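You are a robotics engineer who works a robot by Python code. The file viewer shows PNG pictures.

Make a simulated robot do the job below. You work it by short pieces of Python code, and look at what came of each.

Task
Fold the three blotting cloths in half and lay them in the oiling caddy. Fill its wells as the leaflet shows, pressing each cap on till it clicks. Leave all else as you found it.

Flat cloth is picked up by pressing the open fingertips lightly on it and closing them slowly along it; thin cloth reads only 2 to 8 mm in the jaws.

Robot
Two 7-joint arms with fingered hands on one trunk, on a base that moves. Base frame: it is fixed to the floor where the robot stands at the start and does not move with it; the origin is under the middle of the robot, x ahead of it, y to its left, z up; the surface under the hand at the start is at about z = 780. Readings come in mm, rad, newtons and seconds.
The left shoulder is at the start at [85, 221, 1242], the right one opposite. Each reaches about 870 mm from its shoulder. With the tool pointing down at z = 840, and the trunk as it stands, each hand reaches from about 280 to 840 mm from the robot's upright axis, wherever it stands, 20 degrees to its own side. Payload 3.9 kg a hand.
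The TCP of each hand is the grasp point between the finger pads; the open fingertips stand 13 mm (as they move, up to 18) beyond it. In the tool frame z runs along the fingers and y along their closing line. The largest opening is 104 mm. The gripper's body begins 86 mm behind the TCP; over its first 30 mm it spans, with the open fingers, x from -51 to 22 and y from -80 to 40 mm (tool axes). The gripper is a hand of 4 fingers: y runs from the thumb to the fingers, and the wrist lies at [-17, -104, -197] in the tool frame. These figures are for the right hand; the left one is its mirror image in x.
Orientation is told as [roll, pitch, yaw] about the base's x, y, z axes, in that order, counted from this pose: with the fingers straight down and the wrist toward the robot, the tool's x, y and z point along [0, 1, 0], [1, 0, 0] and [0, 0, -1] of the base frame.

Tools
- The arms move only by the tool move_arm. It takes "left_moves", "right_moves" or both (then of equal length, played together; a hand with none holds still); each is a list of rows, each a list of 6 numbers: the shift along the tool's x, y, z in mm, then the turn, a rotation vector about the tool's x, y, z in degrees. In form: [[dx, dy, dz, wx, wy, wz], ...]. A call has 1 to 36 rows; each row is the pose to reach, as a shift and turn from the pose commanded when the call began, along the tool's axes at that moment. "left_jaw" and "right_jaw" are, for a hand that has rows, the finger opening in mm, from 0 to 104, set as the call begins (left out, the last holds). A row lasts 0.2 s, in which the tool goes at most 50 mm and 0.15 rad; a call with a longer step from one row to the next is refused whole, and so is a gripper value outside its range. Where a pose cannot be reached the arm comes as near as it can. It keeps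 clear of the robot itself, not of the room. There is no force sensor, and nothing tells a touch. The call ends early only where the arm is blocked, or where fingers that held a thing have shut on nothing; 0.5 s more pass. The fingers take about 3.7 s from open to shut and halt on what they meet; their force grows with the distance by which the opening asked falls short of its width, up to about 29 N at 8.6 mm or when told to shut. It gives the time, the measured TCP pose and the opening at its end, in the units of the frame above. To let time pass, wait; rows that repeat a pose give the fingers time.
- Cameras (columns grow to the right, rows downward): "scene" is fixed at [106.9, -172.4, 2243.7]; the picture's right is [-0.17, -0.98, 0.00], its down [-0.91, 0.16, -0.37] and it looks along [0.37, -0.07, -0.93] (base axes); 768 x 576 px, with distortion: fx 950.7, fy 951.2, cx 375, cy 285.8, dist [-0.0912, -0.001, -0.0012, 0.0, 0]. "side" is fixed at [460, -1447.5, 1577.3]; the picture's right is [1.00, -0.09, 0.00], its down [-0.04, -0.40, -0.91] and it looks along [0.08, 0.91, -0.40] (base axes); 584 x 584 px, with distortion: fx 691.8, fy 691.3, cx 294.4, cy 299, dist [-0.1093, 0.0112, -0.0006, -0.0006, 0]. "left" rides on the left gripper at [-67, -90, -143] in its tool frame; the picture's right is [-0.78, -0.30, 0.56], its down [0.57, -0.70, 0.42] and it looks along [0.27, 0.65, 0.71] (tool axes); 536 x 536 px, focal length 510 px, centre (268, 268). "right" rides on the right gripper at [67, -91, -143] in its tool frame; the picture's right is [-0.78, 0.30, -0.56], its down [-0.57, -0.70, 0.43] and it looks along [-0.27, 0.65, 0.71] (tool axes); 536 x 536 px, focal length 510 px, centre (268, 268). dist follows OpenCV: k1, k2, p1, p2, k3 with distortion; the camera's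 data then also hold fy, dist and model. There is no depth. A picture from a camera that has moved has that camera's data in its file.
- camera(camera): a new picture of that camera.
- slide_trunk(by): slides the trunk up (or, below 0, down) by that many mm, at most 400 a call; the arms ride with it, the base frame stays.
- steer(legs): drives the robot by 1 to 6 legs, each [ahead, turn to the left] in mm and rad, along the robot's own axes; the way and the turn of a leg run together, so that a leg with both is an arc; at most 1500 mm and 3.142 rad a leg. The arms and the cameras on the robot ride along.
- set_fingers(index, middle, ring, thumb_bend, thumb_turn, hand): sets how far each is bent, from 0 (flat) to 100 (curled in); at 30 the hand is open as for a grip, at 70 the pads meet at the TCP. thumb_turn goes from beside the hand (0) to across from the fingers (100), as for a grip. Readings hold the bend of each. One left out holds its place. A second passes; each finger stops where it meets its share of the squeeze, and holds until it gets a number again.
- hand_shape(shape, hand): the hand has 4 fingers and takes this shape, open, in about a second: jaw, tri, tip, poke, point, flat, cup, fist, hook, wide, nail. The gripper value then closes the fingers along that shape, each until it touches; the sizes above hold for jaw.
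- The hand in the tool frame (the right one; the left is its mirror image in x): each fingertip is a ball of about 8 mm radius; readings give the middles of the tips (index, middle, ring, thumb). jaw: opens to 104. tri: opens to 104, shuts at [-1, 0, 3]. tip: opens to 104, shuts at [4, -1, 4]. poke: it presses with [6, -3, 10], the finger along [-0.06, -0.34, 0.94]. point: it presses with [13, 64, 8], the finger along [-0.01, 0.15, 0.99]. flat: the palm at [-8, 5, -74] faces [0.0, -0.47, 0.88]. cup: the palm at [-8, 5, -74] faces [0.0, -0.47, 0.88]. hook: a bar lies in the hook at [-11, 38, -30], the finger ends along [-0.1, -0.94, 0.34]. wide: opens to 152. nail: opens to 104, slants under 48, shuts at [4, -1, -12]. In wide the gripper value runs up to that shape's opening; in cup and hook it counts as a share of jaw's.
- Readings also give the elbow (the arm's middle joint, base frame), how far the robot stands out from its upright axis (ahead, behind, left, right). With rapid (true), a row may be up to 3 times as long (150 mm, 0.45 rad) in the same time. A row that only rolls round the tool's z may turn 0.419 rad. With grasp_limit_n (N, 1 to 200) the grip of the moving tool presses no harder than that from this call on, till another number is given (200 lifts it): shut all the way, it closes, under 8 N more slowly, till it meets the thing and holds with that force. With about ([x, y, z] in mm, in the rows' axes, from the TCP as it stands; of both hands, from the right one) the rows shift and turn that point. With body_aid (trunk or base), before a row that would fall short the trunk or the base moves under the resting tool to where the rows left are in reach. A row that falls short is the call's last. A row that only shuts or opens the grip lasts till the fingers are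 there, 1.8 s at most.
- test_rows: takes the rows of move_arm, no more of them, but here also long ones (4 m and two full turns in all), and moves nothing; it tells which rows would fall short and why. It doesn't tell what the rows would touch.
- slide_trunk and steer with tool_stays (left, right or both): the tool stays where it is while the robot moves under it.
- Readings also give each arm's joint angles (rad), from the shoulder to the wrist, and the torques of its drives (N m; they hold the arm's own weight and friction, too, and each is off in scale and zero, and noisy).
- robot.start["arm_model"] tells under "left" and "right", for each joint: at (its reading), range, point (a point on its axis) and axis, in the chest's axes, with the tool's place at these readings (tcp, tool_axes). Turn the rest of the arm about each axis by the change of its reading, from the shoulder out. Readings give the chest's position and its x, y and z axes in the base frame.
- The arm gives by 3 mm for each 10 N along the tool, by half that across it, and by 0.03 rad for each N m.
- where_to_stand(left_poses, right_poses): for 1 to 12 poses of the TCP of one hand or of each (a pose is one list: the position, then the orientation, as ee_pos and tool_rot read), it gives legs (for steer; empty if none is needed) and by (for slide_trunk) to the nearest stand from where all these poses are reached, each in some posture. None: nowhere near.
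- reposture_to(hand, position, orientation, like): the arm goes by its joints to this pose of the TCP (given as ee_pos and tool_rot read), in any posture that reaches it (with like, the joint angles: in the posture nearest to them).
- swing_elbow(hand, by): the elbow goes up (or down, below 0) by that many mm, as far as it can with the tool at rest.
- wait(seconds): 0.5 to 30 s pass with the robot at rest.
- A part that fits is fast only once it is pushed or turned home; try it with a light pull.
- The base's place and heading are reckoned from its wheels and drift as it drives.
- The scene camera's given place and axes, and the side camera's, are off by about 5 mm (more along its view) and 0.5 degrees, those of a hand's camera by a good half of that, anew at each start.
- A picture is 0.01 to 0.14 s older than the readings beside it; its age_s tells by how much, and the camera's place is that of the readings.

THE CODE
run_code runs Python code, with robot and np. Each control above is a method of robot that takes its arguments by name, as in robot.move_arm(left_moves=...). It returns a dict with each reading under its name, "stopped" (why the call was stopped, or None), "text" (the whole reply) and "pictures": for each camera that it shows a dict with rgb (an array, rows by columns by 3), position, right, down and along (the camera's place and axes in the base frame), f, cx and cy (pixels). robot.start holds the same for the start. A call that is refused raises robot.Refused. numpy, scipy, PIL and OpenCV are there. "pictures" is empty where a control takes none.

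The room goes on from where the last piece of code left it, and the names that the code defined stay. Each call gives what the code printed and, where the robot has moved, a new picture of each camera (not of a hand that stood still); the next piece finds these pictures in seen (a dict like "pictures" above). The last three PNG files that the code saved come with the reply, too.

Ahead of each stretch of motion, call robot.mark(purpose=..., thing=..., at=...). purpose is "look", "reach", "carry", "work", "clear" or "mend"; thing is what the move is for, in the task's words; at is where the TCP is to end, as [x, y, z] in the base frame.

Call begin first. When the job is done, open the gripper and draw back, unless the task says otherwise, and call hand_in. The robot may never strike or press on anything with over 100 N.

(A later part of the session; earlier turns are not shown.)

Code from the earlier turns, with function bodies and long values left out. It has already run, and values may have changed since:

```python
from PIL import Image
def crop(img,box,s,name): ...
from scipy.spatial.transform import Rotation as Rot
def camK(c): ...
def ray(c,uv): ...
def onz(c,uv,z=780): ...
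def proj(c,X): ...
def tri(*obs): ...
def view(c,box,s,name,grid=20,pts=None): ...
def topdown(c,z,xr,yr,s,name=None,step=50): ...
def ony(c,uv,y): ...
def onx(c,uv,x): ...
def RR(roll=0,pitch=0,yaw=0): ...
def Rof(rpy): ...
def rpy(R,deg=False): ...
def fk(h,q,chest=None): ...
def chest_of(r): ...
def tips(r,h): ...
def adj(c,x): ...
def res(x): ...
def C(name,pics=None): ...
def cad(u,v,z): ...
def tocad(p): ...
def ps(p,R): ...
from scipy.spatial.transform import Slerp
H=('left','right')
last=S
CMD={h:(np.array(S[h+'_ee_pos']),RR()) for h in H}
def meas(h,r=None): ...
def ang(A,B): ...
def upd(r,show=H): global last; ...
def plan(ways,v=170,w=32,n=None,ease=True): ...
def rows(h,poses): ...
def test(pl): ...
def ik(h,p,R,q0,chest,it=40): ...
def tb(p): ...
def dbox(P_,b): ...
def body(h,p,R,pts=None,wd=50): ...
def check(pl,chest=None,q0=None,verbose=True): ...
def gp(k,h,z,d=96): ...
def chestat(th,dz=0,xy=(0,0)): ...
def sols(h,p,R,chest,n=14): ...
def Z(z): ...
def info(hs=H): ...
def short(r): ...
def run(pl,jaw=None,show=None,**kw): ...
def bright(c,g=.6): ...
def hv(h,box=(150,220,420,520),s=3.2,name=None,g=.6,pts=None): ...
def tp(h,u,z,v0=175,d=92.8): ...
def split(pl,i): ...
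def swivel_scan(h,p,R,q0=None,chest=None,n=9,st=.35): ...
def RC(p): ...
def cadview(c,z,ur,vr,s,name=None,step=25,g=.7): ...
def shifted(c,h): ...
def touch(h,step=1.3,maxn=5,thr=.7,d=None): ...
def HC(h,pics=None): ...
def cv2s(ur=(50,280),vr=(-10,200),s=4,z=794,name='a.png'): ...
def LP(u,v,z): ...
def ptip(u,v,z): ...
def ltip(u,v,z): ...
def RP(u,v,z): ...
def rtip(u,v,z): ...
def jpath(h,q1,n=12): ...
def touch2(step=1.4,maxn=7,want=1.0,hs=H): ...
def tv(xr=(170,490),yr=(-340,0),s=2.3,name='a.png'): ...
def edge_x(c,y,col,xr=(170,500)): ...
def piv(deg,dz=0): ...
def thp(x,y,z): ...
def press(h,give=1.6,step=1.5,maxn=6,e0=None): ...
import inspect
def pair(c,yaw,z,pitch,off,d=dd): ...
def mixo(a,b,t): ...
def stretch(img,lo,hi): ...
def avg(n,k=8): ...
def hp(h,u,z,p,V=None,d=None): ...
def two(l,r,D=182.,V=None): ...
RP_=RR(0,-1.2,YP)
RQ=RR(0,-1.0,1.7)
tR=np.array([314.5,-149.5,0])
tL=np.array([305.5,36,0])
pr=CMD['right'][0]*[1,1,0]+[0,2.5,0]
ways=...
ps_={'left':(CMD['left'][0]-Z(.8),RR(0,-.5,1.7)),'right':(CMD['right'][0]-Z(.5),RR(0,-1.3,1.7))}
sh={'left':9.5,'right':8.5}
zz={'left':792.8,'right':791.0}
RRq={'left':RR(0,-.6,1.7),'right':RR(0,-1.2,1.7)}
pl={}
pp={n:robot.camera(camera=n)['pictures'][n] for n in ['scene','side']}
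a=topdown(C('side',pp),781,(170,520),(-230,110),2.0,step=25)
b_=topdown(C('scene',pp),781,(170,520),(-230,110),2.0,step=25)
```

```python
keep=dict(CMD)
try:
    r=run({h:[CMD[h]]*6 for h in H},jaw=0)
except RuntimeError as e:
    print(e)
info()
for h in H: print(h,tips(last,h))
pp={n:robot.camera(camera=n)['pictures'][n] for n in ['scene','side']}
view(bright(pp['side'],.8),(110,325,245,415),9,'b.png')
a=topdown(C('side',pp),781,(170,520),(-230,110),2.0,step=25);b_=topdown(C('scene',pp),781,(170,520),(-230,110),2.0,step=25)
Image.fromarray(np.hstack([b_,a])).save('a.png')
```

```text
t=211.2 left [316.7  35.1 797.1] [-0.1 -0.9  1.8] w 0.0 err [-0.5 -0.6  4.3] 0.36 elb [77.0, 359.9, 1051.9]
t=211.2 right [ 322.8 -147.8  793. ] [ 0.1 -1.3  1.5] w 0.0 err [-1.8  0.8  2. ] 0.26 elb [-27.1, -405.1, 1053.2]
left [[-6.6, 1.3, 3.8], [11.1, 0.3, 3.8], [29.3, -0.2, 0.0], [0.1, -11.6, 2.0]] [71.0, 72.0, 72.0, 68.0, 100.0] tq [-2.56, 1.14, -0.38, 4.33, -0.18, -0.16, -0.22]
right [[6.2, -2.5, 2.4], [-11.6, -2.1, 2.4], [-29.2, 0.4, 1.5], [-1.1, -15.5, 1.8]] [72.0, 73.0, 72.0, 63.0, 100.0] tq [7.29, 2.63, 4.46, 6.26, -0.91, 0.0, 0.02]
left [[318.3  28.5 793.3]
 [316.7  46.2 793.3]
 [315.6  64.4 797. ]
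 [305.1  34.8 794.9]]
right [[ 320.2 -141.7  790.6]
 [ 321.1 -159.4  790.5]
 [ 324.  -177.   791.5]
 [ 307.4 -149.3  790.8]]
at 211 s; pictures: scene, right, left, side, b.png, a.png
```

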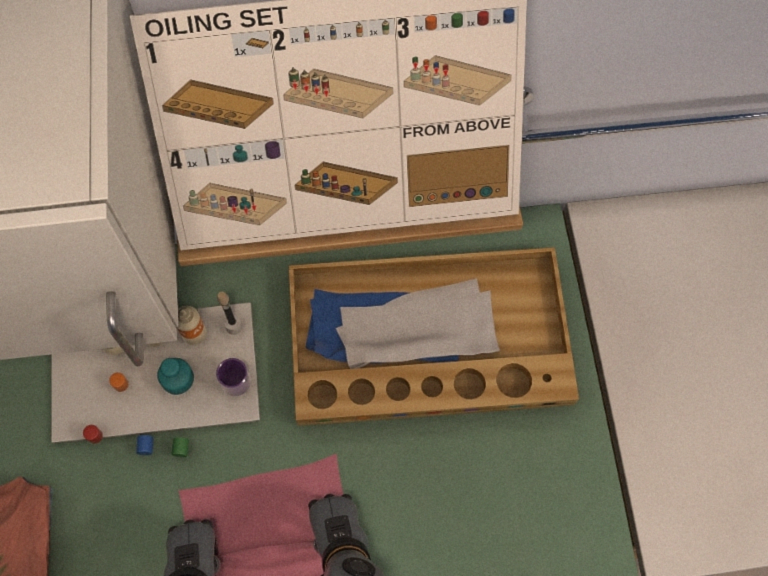

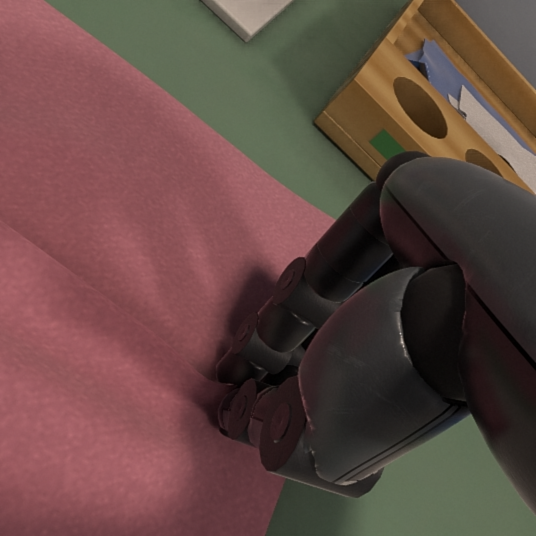

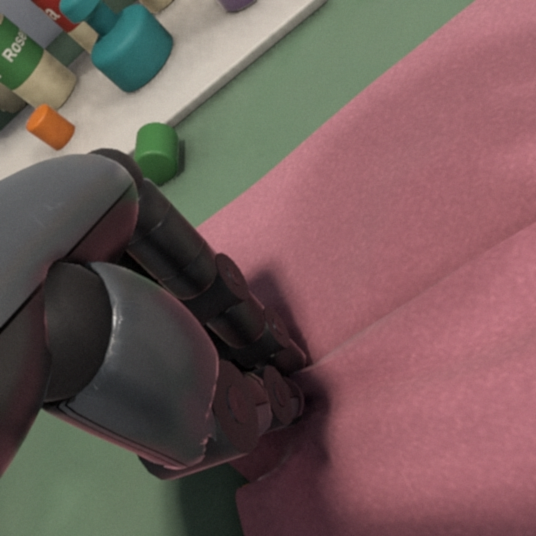

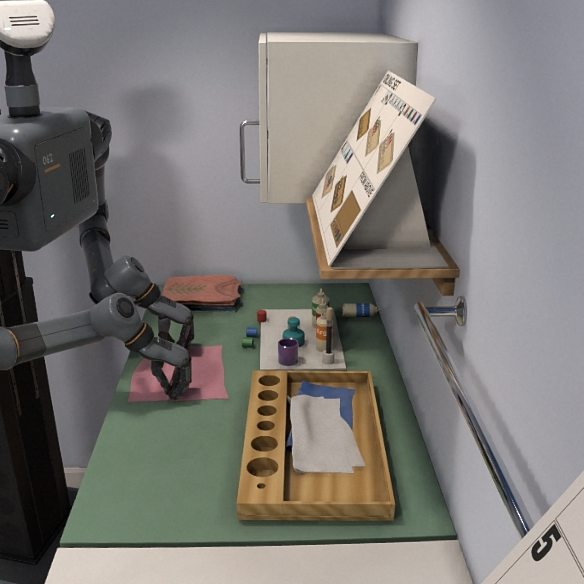

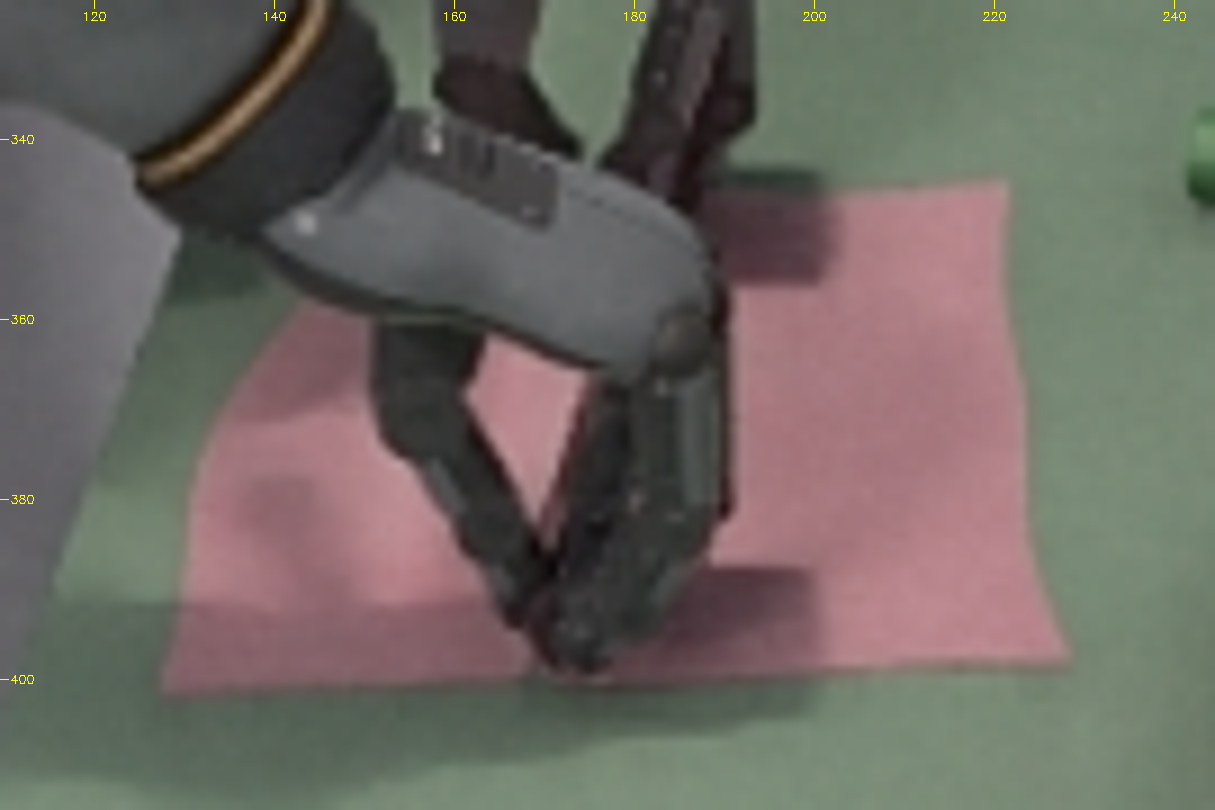

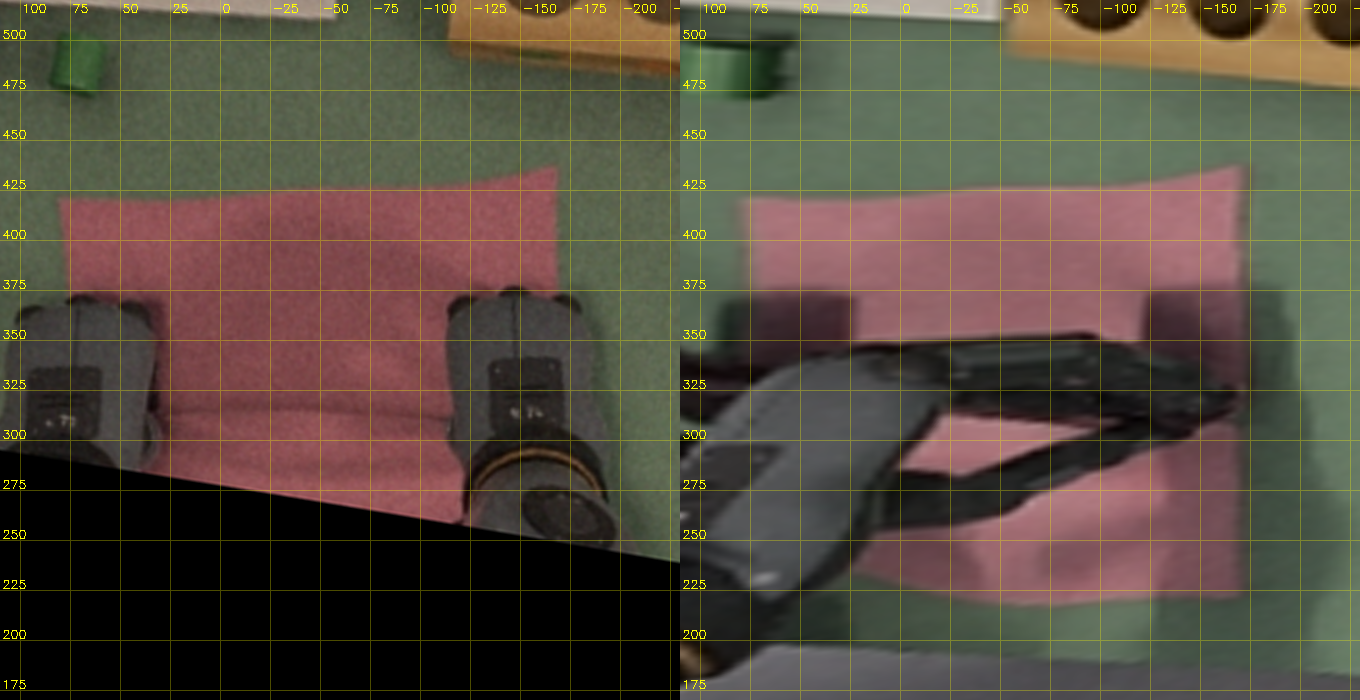

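```python
robot.mark(purpose='mend',thing='pink blotting cloth',at=(CMD['right'][0]-[7,0,0]).tolist())
Rt=RR(0,-3.6,1.7)
back={'left':23,'right':7};zt={'left':794.6,'right':792.4}
pl={}
for h in H:
    p=CMD[h][0].copy();rws=[]
    for s,t in [(0,.4),(.03,.8),(.1,1),(.22,1),(.38,1),(.55,1),(.72,1),(.86,1),(.96,1),(1,1)]:
        q=p-[back[h]*s,0,0];q[2]=p[2]+(zt[h]-p[2])*min(1,s*1.5+.1)
        rws.append((q,Slerp([0,1],Rot.from_matrix([CMD[h][1],Rt]))(t).as_matrix()))
    pl[h]=rws
try: r=run(pl,jaw=46)
except RuntimeError as e: print(e)
info()
for h in H: print(h,tips(last,h))
def pinkview():
    pp={n:robot.camera(camera=n)['pictures'][n] for n in ['scene','side']}
    view(bright(pp['side'],.8),(110,325,245,415),9,'b.png')
    a=topdown(C('side',pp),781,(170,470),(-200,110),2.3,step=25);b_=topdown(C('scene',pp),781,(170,470),(-200,110),2.3,step=25)
    Image.fromarray(np.hstack([b_,a])).save('a.png')
pinkview()
```

```text
t=213.7 left [294.5  35.4 795.5] [-0.2 -3.8  2. ] w 20.5 err [ 0.3 -0.3  0.9] 0.44 elb [61.2, 364.1, 1058.9]
t=213.7 right [ 319.5 -148.3  795.6] [ 0.2 -4.1  1.7] w 44.6 err [1.9 0.3 3.2] 0.57 elb [-39.0, -406.0, 1055.1]
left [[-7.9, 18.2, 3.9], [11.7, 18.4, 3.7], [30.7, 14.2, -0.1], [-1.1, -11.1, 1.3]] [63.0, 61.0, 65.0, 63.0, 100.0] tq [-2.49, 0.1, -0.99, 6.16, -0.43, -0.07, -0.17]
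right [[9.1, 29.2, 4.4], [-10.8, 31.2, 3.5], [-31.5, 30.7, 0.4], [0.1, -29.2, 2.8]] [54.0, 52.0, 52.0, 53.0, 100.0] tq [2.37, 3.37, 1.02, 4.85, 0.18, -0.24, -0.02]
left [[313.2  28.1 792.9]
 [312.7  47.7 793. ]
 [307.6  66.6 796.4]
 [283.6  33.9 793.5]]
right [[ 348.7 -138.3  793.3]
 [ 351.2 -158.1  794.3]
 [ 351.1 -178.9  797.3]
 [ 290.6 -149.1  790.7]]
at 214 s; pictures: scene, right, left, side, b.png, a.png
```

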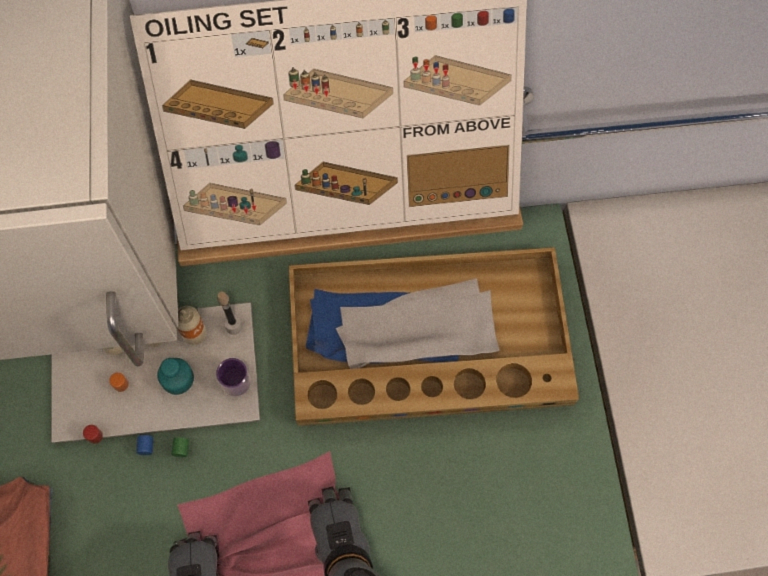

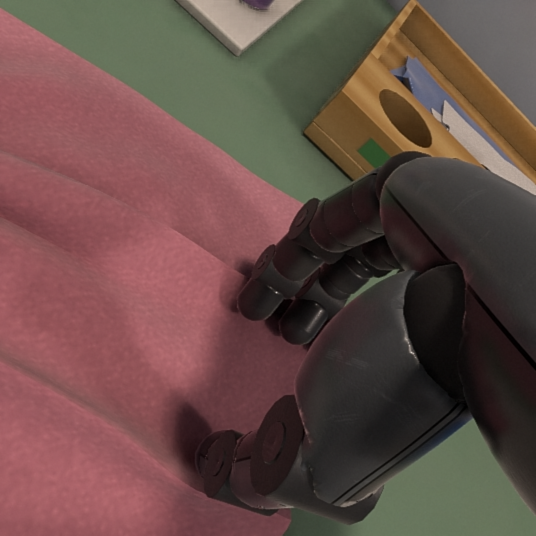

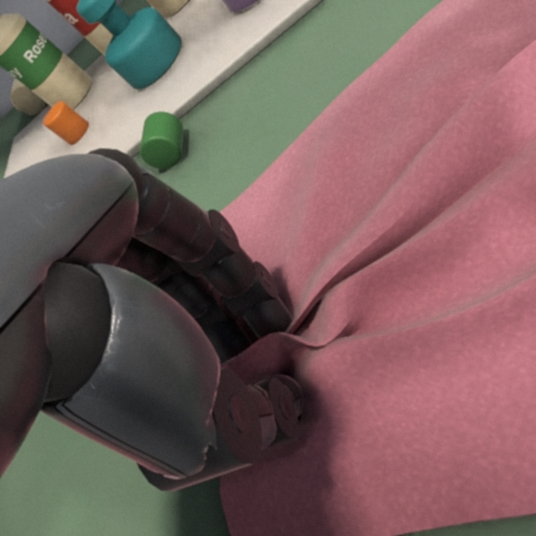

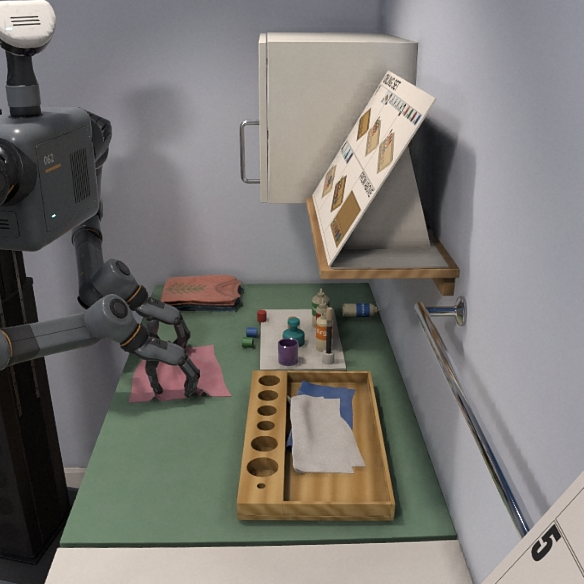

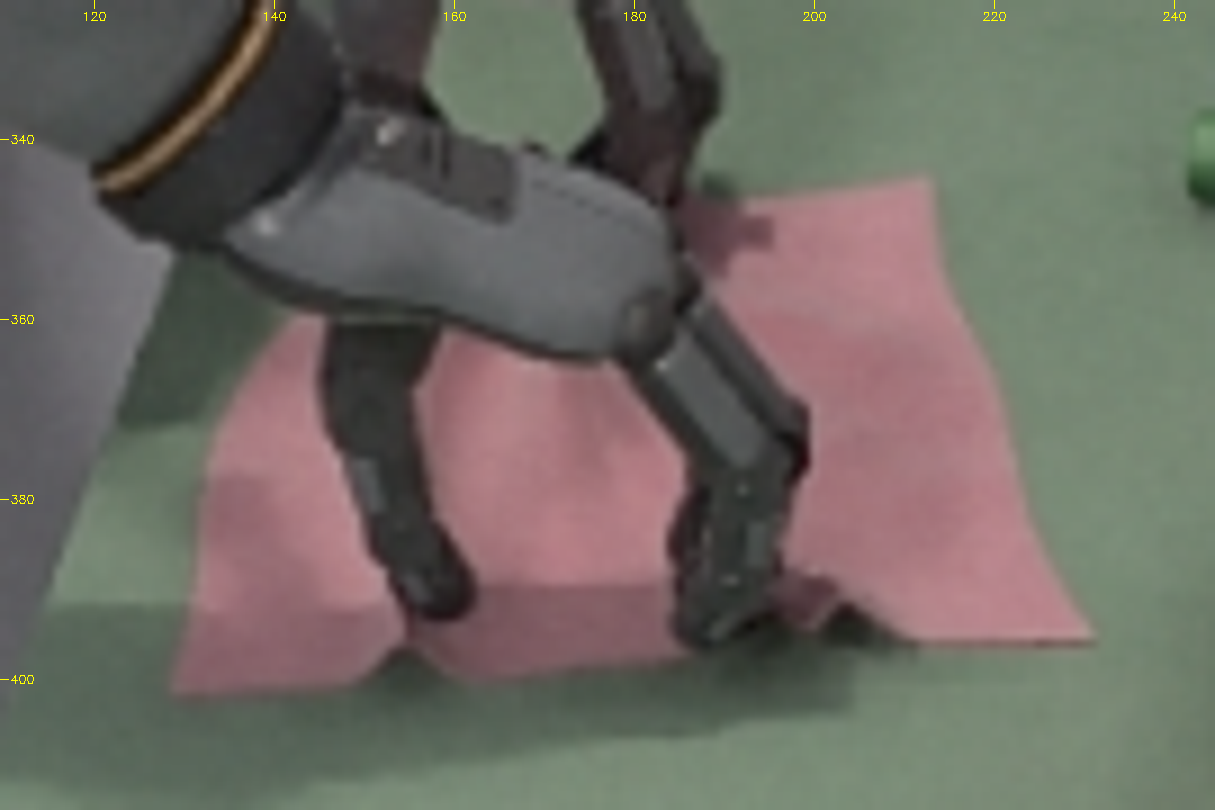

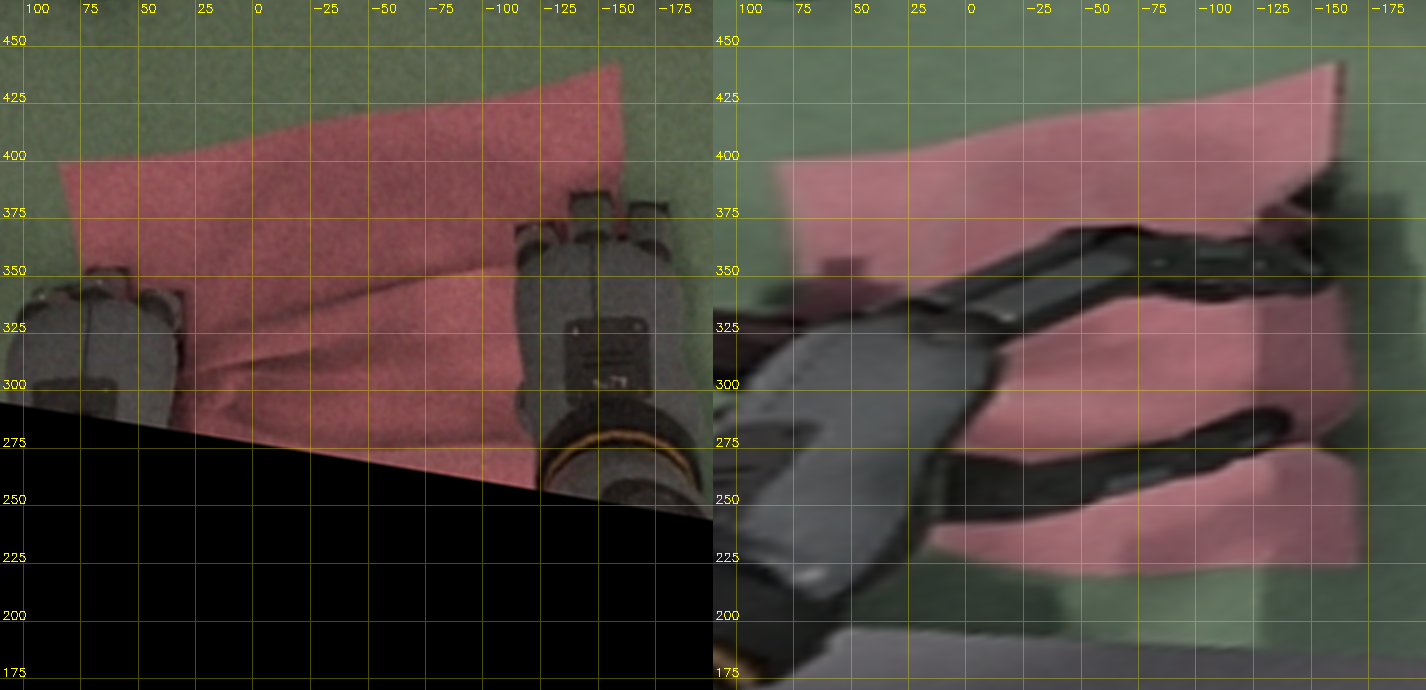

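```python
print([onz(HC('left'),uv,782) for uv in [(385,535),(460,523),(535,515),(230,533),(222,490)]])
print([onz(C('side'),uv,781) for uv in [(128.5,401.5),(131.5,383),(133,372),(137,365),(141.5,360),(213,344.5),(231,396)]])
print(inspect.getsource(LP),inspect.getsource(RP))
print(last['left_joint angles'],last['right_joint angles'])
```

```text
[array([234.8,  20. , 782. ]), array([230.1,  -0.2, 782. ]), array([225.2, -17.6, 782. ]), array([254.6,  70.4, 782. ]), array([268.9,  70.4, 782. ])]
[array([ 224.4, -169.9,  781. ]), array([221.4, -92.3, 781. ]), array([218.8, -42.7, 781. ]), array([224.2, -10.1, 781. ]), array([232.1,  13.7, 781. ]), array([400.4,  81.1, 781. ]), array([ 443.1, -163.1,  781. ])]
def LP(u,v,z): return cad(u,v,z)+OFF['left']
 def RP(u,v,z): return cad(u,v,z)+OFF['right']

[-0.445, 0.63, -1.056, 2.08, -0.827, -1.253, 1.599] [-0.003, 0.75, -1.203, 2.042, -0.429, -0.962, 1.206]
at 214 s; pictures: none, as the robot has not moved
```

```python
R8=RR(0,-8,1.7)
tL=np.array([313.5,36,0]);tR=np.array([296.5,-149,0])
pl_,pr_=CMD['left'][0],CMD['right'][0]
ways={'left':[(pl_+Z(12),CMD['left'][1]),(pl_+[4,0,26],RR(0,-6,1.7)),(tL+Z(822),R8),(tL+Z(810),R8)],
      'right':[(pr_+Z(12),CMD['right'][1]),(pr_+[-6,0,24],RR(0,-6,1.7)),(tR+Z(820),R8),(tR+Z(809),R8)]}
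pl=plan(ways,v=24,w=10);print(len(pl['left']))
robot.mark(purpose='mend',thing='pink blotting cloth',at=(tL+Z(810)).tolist())
try: r=run(pl,jaw=104)
except RuntimeError as e: print(e)
info()
for h in H: print(h,tips(last,h))
pinkview()
```

```text
14
t=217.3 left [312.8  35.4 809.1] [ 0.  -8.   1.6] w 101.4 err [-0.7 -0.6 -0.9] 0.1 elb [68.0, 365.9, 1058.2]
t=217.3 right [ 295.8 -149.7  808.5] [-0.1 -8.2  1.7] w 101.4 err [-0.7 -0.7 -0.5] 0.22 elb [-67.9, -412.2, 1066.1]
left [[-12.5, 58.6, 3.4], [10.8, 58.6, 4.3], [35.0, 59.1, 0.3], [-0.7, -61.1, 1.3]] [31.0, 30.0, 30.0, 30.0, 98.0] tq [-0.36, -0.98, -0.58, 8.25, -1.35, 0.03, -0.05]
right [[11.1, 59.0, 3.0], [-11.8, 59.6, 4.4], [-35.3, 60.7, 0.1], [0.4, -60.4, 1.4]] [30.0, 30.0, 30.0, 32.0, 98.0] tq [3.95, 1.53, 2.73, 8.65, -1.0, 0.24, 0.11]
left [[371.6  24.5 813.9]
 [371.1  47.8 813. ]
 [370.4  72.  817. ]
 [252.5  33.  799.3]]
right [[ 354.3 -136.8  813.9]
 [ 355.7 -159.7  812.7]
 [ 356.9 -183.2  817.1]
 [ 236.2 -151.1  798.5]]
at 217 s; pictures: scene, right, left, side, b.png, a.png
```

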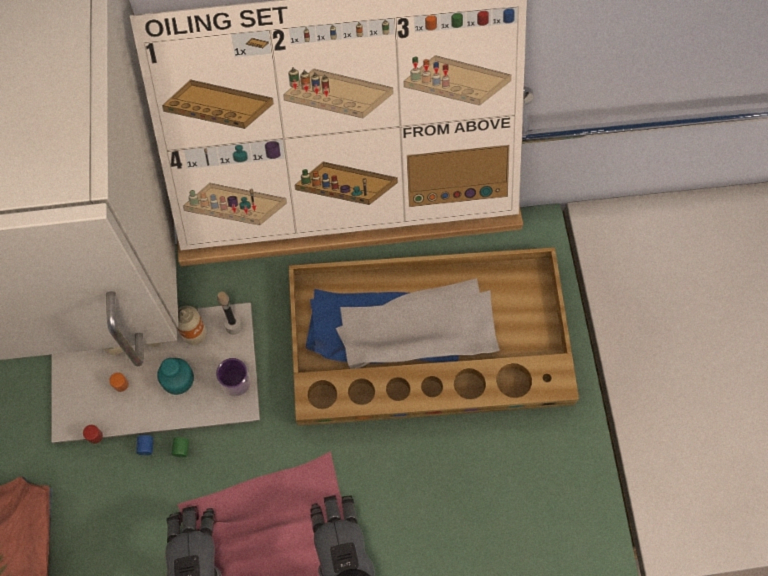

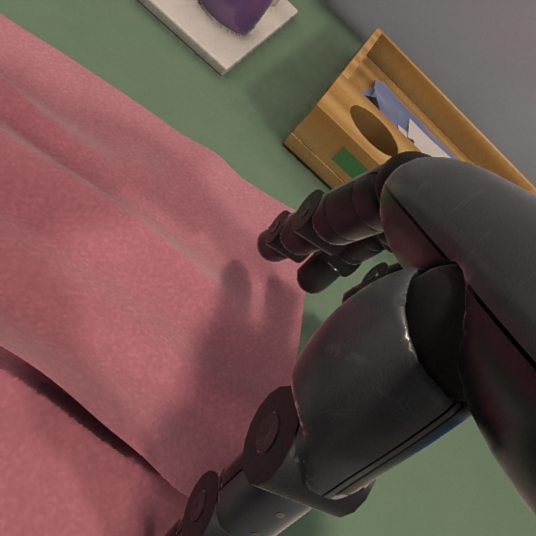

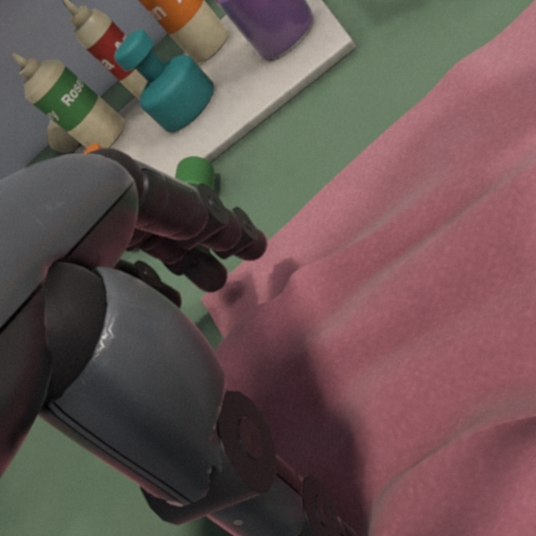

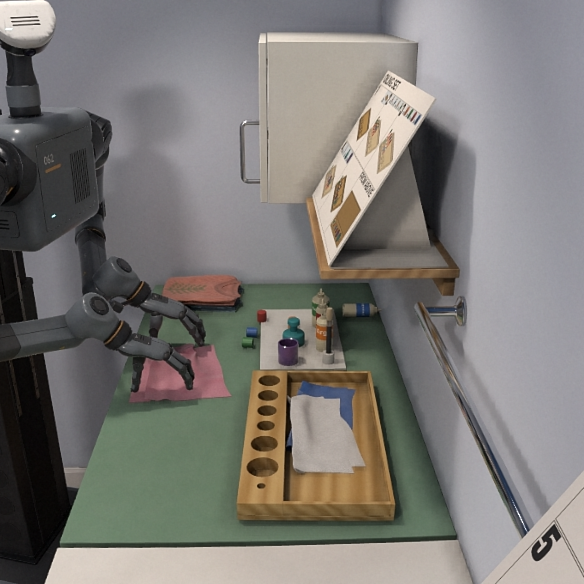

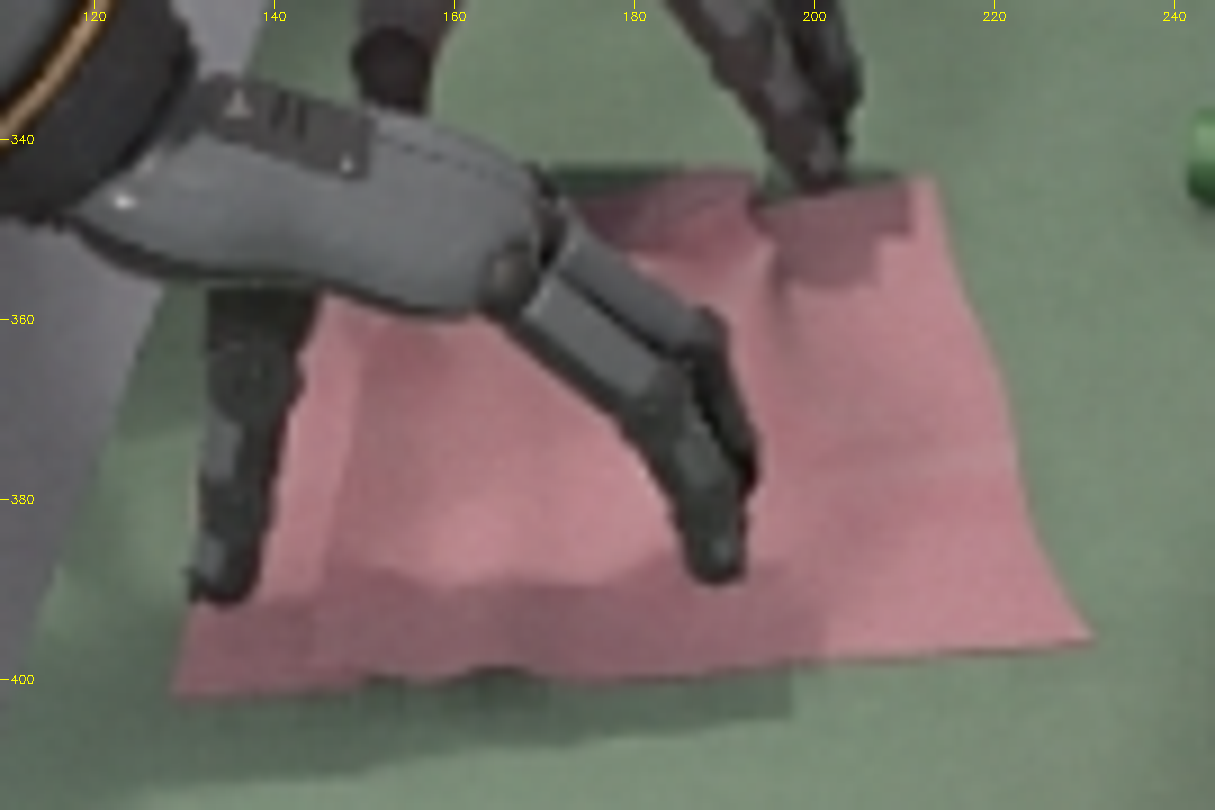

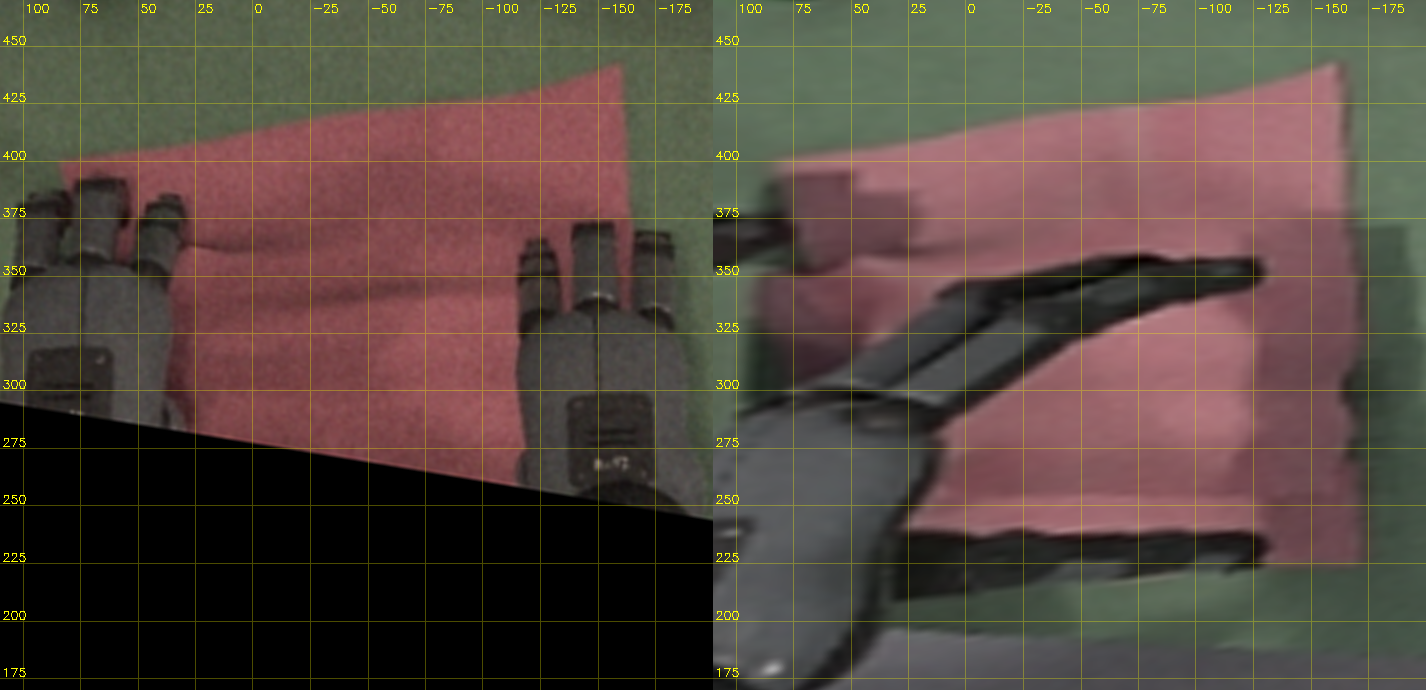

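```python
a=topdown(HC('left'),786,(210,430),(-110,100),2.8,step=25);b=topdown(HC('right'),786,(210,430),(-200,10),2.8,step=25)
Image.fromarray(bright(np.hstack([a,b]),.7) if False else np.hstack([a,b])).save('a.png')
view(bright(seen['left'],.6),(200,330,536,536),3.5,'b.png')
```

```text
at 217 s; pictures: a.png, b.png
```

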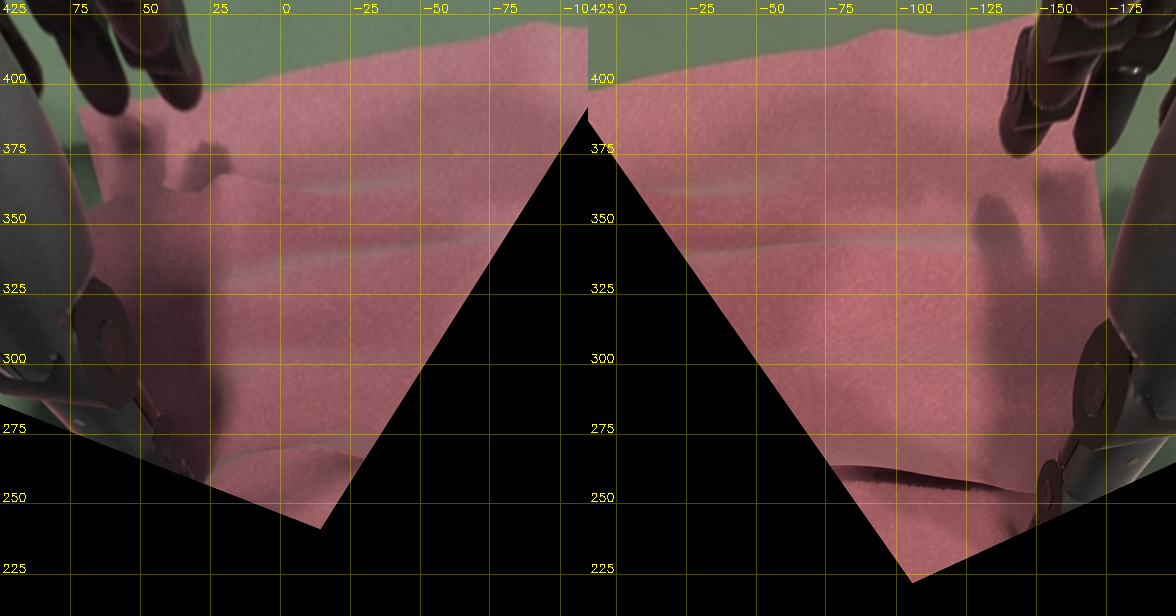

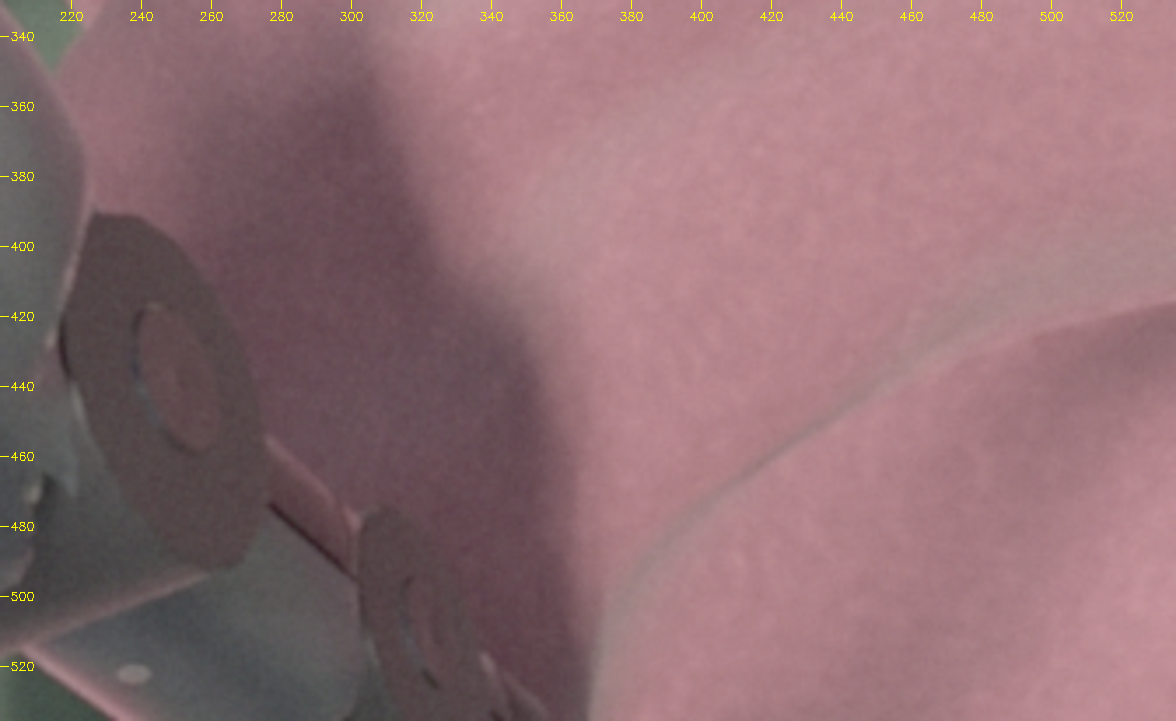

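```python
tL2=np.array([308,31.5,0]);tR2=np.array([296,-149,0])
pl=plan({'left':[(tL2+Z(806),R8),(tL2+Z(798),R8)],'right':[(tR2+Z(804),R8),(tR2+Z(796.8),R8)]},v=25)
r=run(pl)
print([tips(last,h)[3] for h in H])
pl=plan({'left':[(tL2+[-38,0,798],R8)],'right':[(tR2+[-28,0,796.8],R8)]},v=35)
try: r=run(pl)
except RuntimeError as e: print(e)
info()
for h in H: print(h,tips(last,h))
pinkview()
```

```text
t=218.9 left [307.4  30.6 800.2] [-0.2 -7.5  1.6] w 93.9 err [-0.6 -0.9  2.2] 0.56 elb [66.0, 361.0, 1055.0]
t=218.9 right [ 296.1 -149.2  798.5] [-0.1 -8.   1.8] w 101.4 err [ 0.1 -0.2  1.7] 0.13 elb [-67.1, -408.9, 1064.0]
[array([247. ,  28.2, 790.9]), array([ 236.5, -150.7,  788.7])]
t=221.2 left [271.1  30.2 800.8] [-0.3 -7.5  1.7] w 91.5 err [ 1.1 -1.3  2.8] 0.57 elb [51.1, 365.1, 1062.9]
t=221.2 right [ 268.1 -148.7  797.4] [-0.2 -8.1  1.8] w 99.8 err [0.1 0.3 0.6] 0.24 elb [-89.1, -409.8, 1073.0]
left [[-12.5, 58.6, 3.4], [10.8, 58.6, 4.3], [35.0, 59.1, 0.3], [-0.5, -57.4, 1.5]] [31.0, 30.0, 30.0, 39.0, 97.0] tq [-5.31, -0.23, -2.17, 5.1, -0.03, -0.08, -0.2]
right [[11.1, 59.0, 3.0], [-11.8, 59.6, 4.4], [-35.3, 60.7, 0.1], [0.8, -64.3, -1.1]] [30.0, 30.0, 30.0, 0.0, 97.0] tq [0.2, 3.14, 0.96, 6.91, -0.65, 0.15, 0.11]
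left [[330.   19.4 805.1]
 [329.4  42.7 804.1]
 [328.7  66.9 808. ]
 [214.4  28.  791.8]]
right [[ 326.6 -135.8  802.7]
 [ 328.1 -158.7  801.5]
 [ 329.3 -182.1  806. ]
 [ 204.3 -149.9  789.4]]
at 222 s; pictures: scene, right, left, side, b.png, a.png
```

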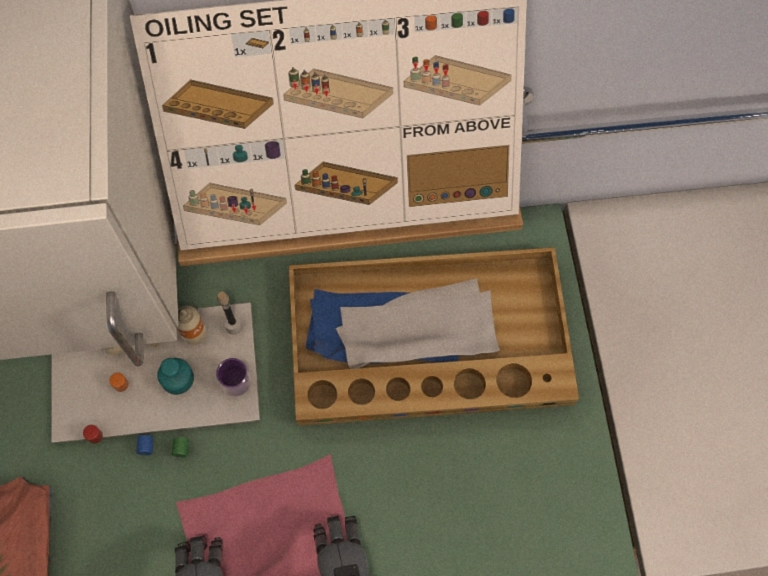

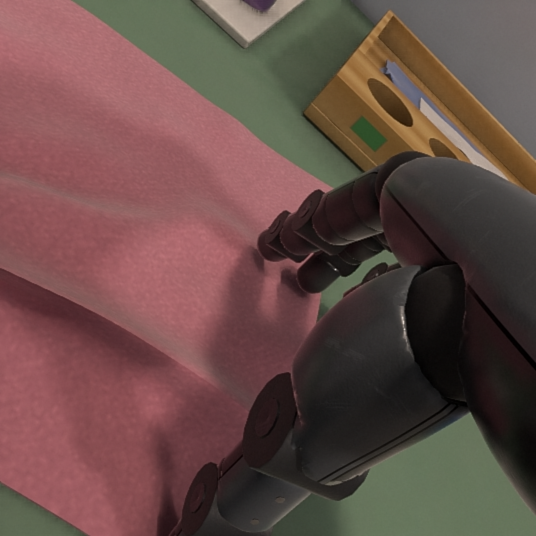

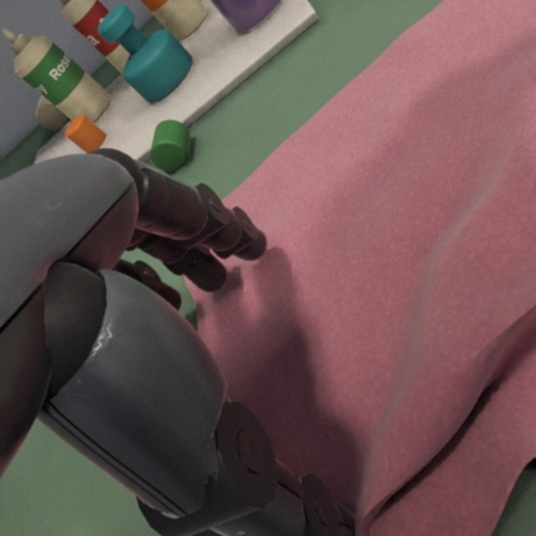

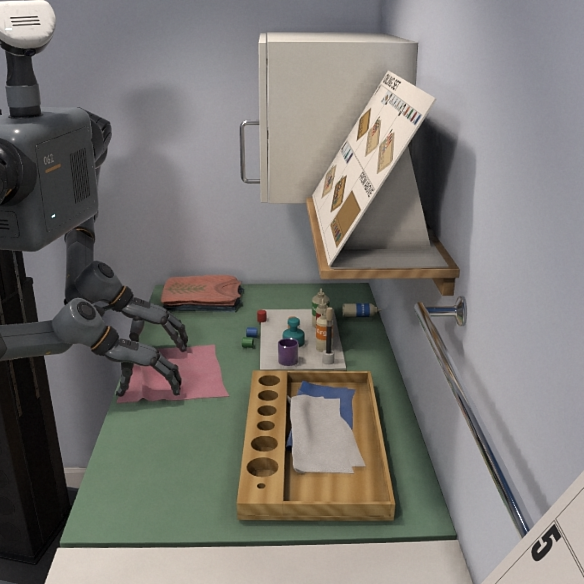

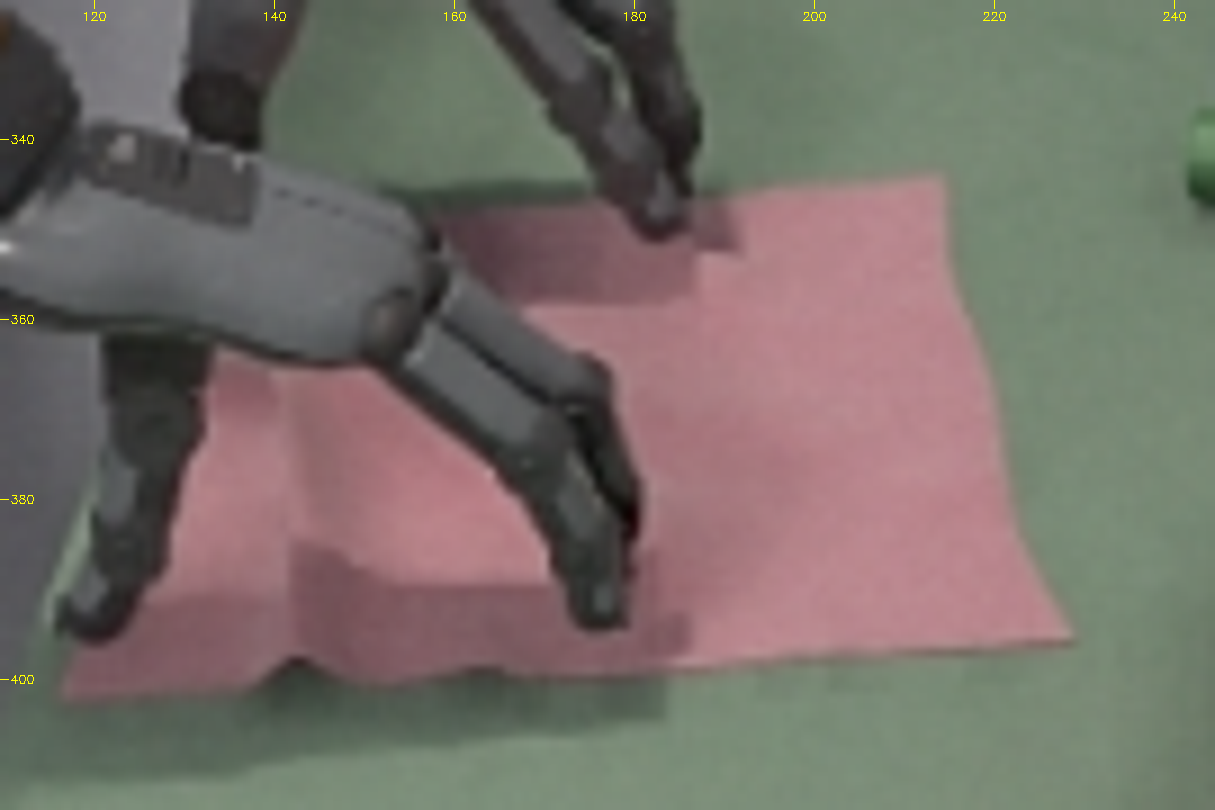

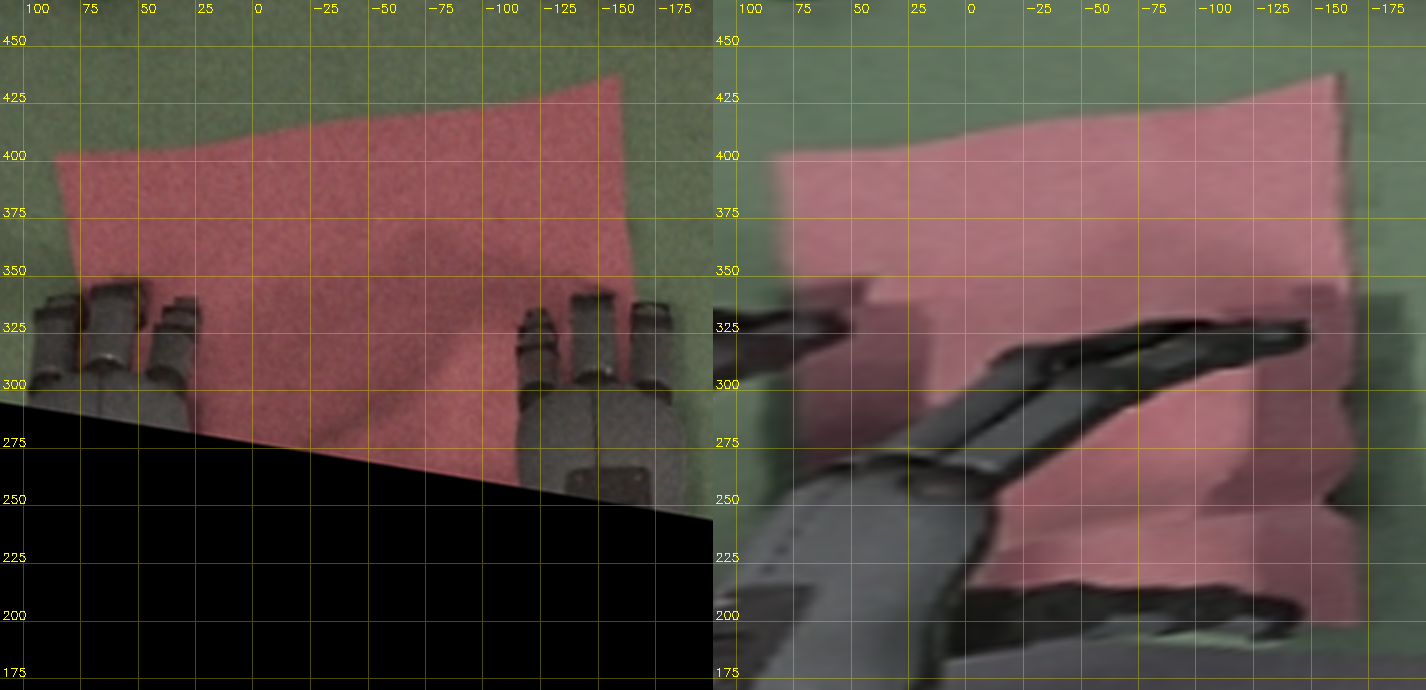

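```python
Rp8=RR(0,8,1.7)
p=CMD['left'][0];t=np.array([328,35,0.])
pl=plan({'left':[(p+Z(14),R8),(np.array([300,33,824.]),RR(0,0,1.7)),(t+Z(815),Rp8),(t+Z(801.8),Rp8)]},v=45,w=16)
check(pl)
robot.mark(purpose='mend',thing='pink blotting cloth',at=(t+[50,0,802]).tolist())
try: r=run(pl)
except RuntimeError as e: print(e)
print(tips(last,'left'))
g=(meas('left')[0]-CMD['left'][0])[2]
if g<0.6: press('left',give=1.8,step=1.5,e0=-1)
pl=plan({'left':[(CMD['left'][0]+[50,0,0],Rp8)]},v=35)
try: r=run(pl)
except RuntimeError as e: print(e)
info()
pinkview()
```

```text
left N 12 ikerr 0.1 q [-0.35, 0.6, -0.93, 2.16, -0.43, -1.34, 1.35] elb [  87.4  351.7 1044.4] {}
arm-arm (3, 0)
t=225.7 left [328.   34.5 803.2] [-0.   7.3  1.8] w 96.7 err [ 0.  -0.5  1.4] 0.67 elb [87.0, 351.9, 1045.0]
[[386.   23.8 792.3]
 [385.2  47.1 791.5]
 [385.5  71.3 795.4]
 [268.2  32.6 810.2]]
t=228.3 left [376.9  34.3 803. ] [-0.1  7.4  1.7] w 97.7 err [-1.1 -0.7  1.2] 0.62 elb [114.9, 341.0, 1034.9]
left [[-12.5, 58.6, 3.4], [10.6, 60.8, 4.2], [35.0, 59.1, 0.3], [0.0, -60.2, 0.7]] [31.0, 29.0, 30.0, 14.0, 98.0] tq [3.63, 0.2, 2.4, 6.2, -1.12, 0.27, -0.09]
right [[11.1, 59.0, 3.0], [-11.8, 59.6, 4.4], [-35.3, 60.7, 0.1], [-0.4, -64.2, -2.4]] [30.0, 30.0, 30.0, 13.0, 98.0] tq [1.65, 2.73, 1.43, 7.78, -0.61, 0.14, 0.07]
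at 229 s; pictures: scene, left, side, b.png, a.png
```

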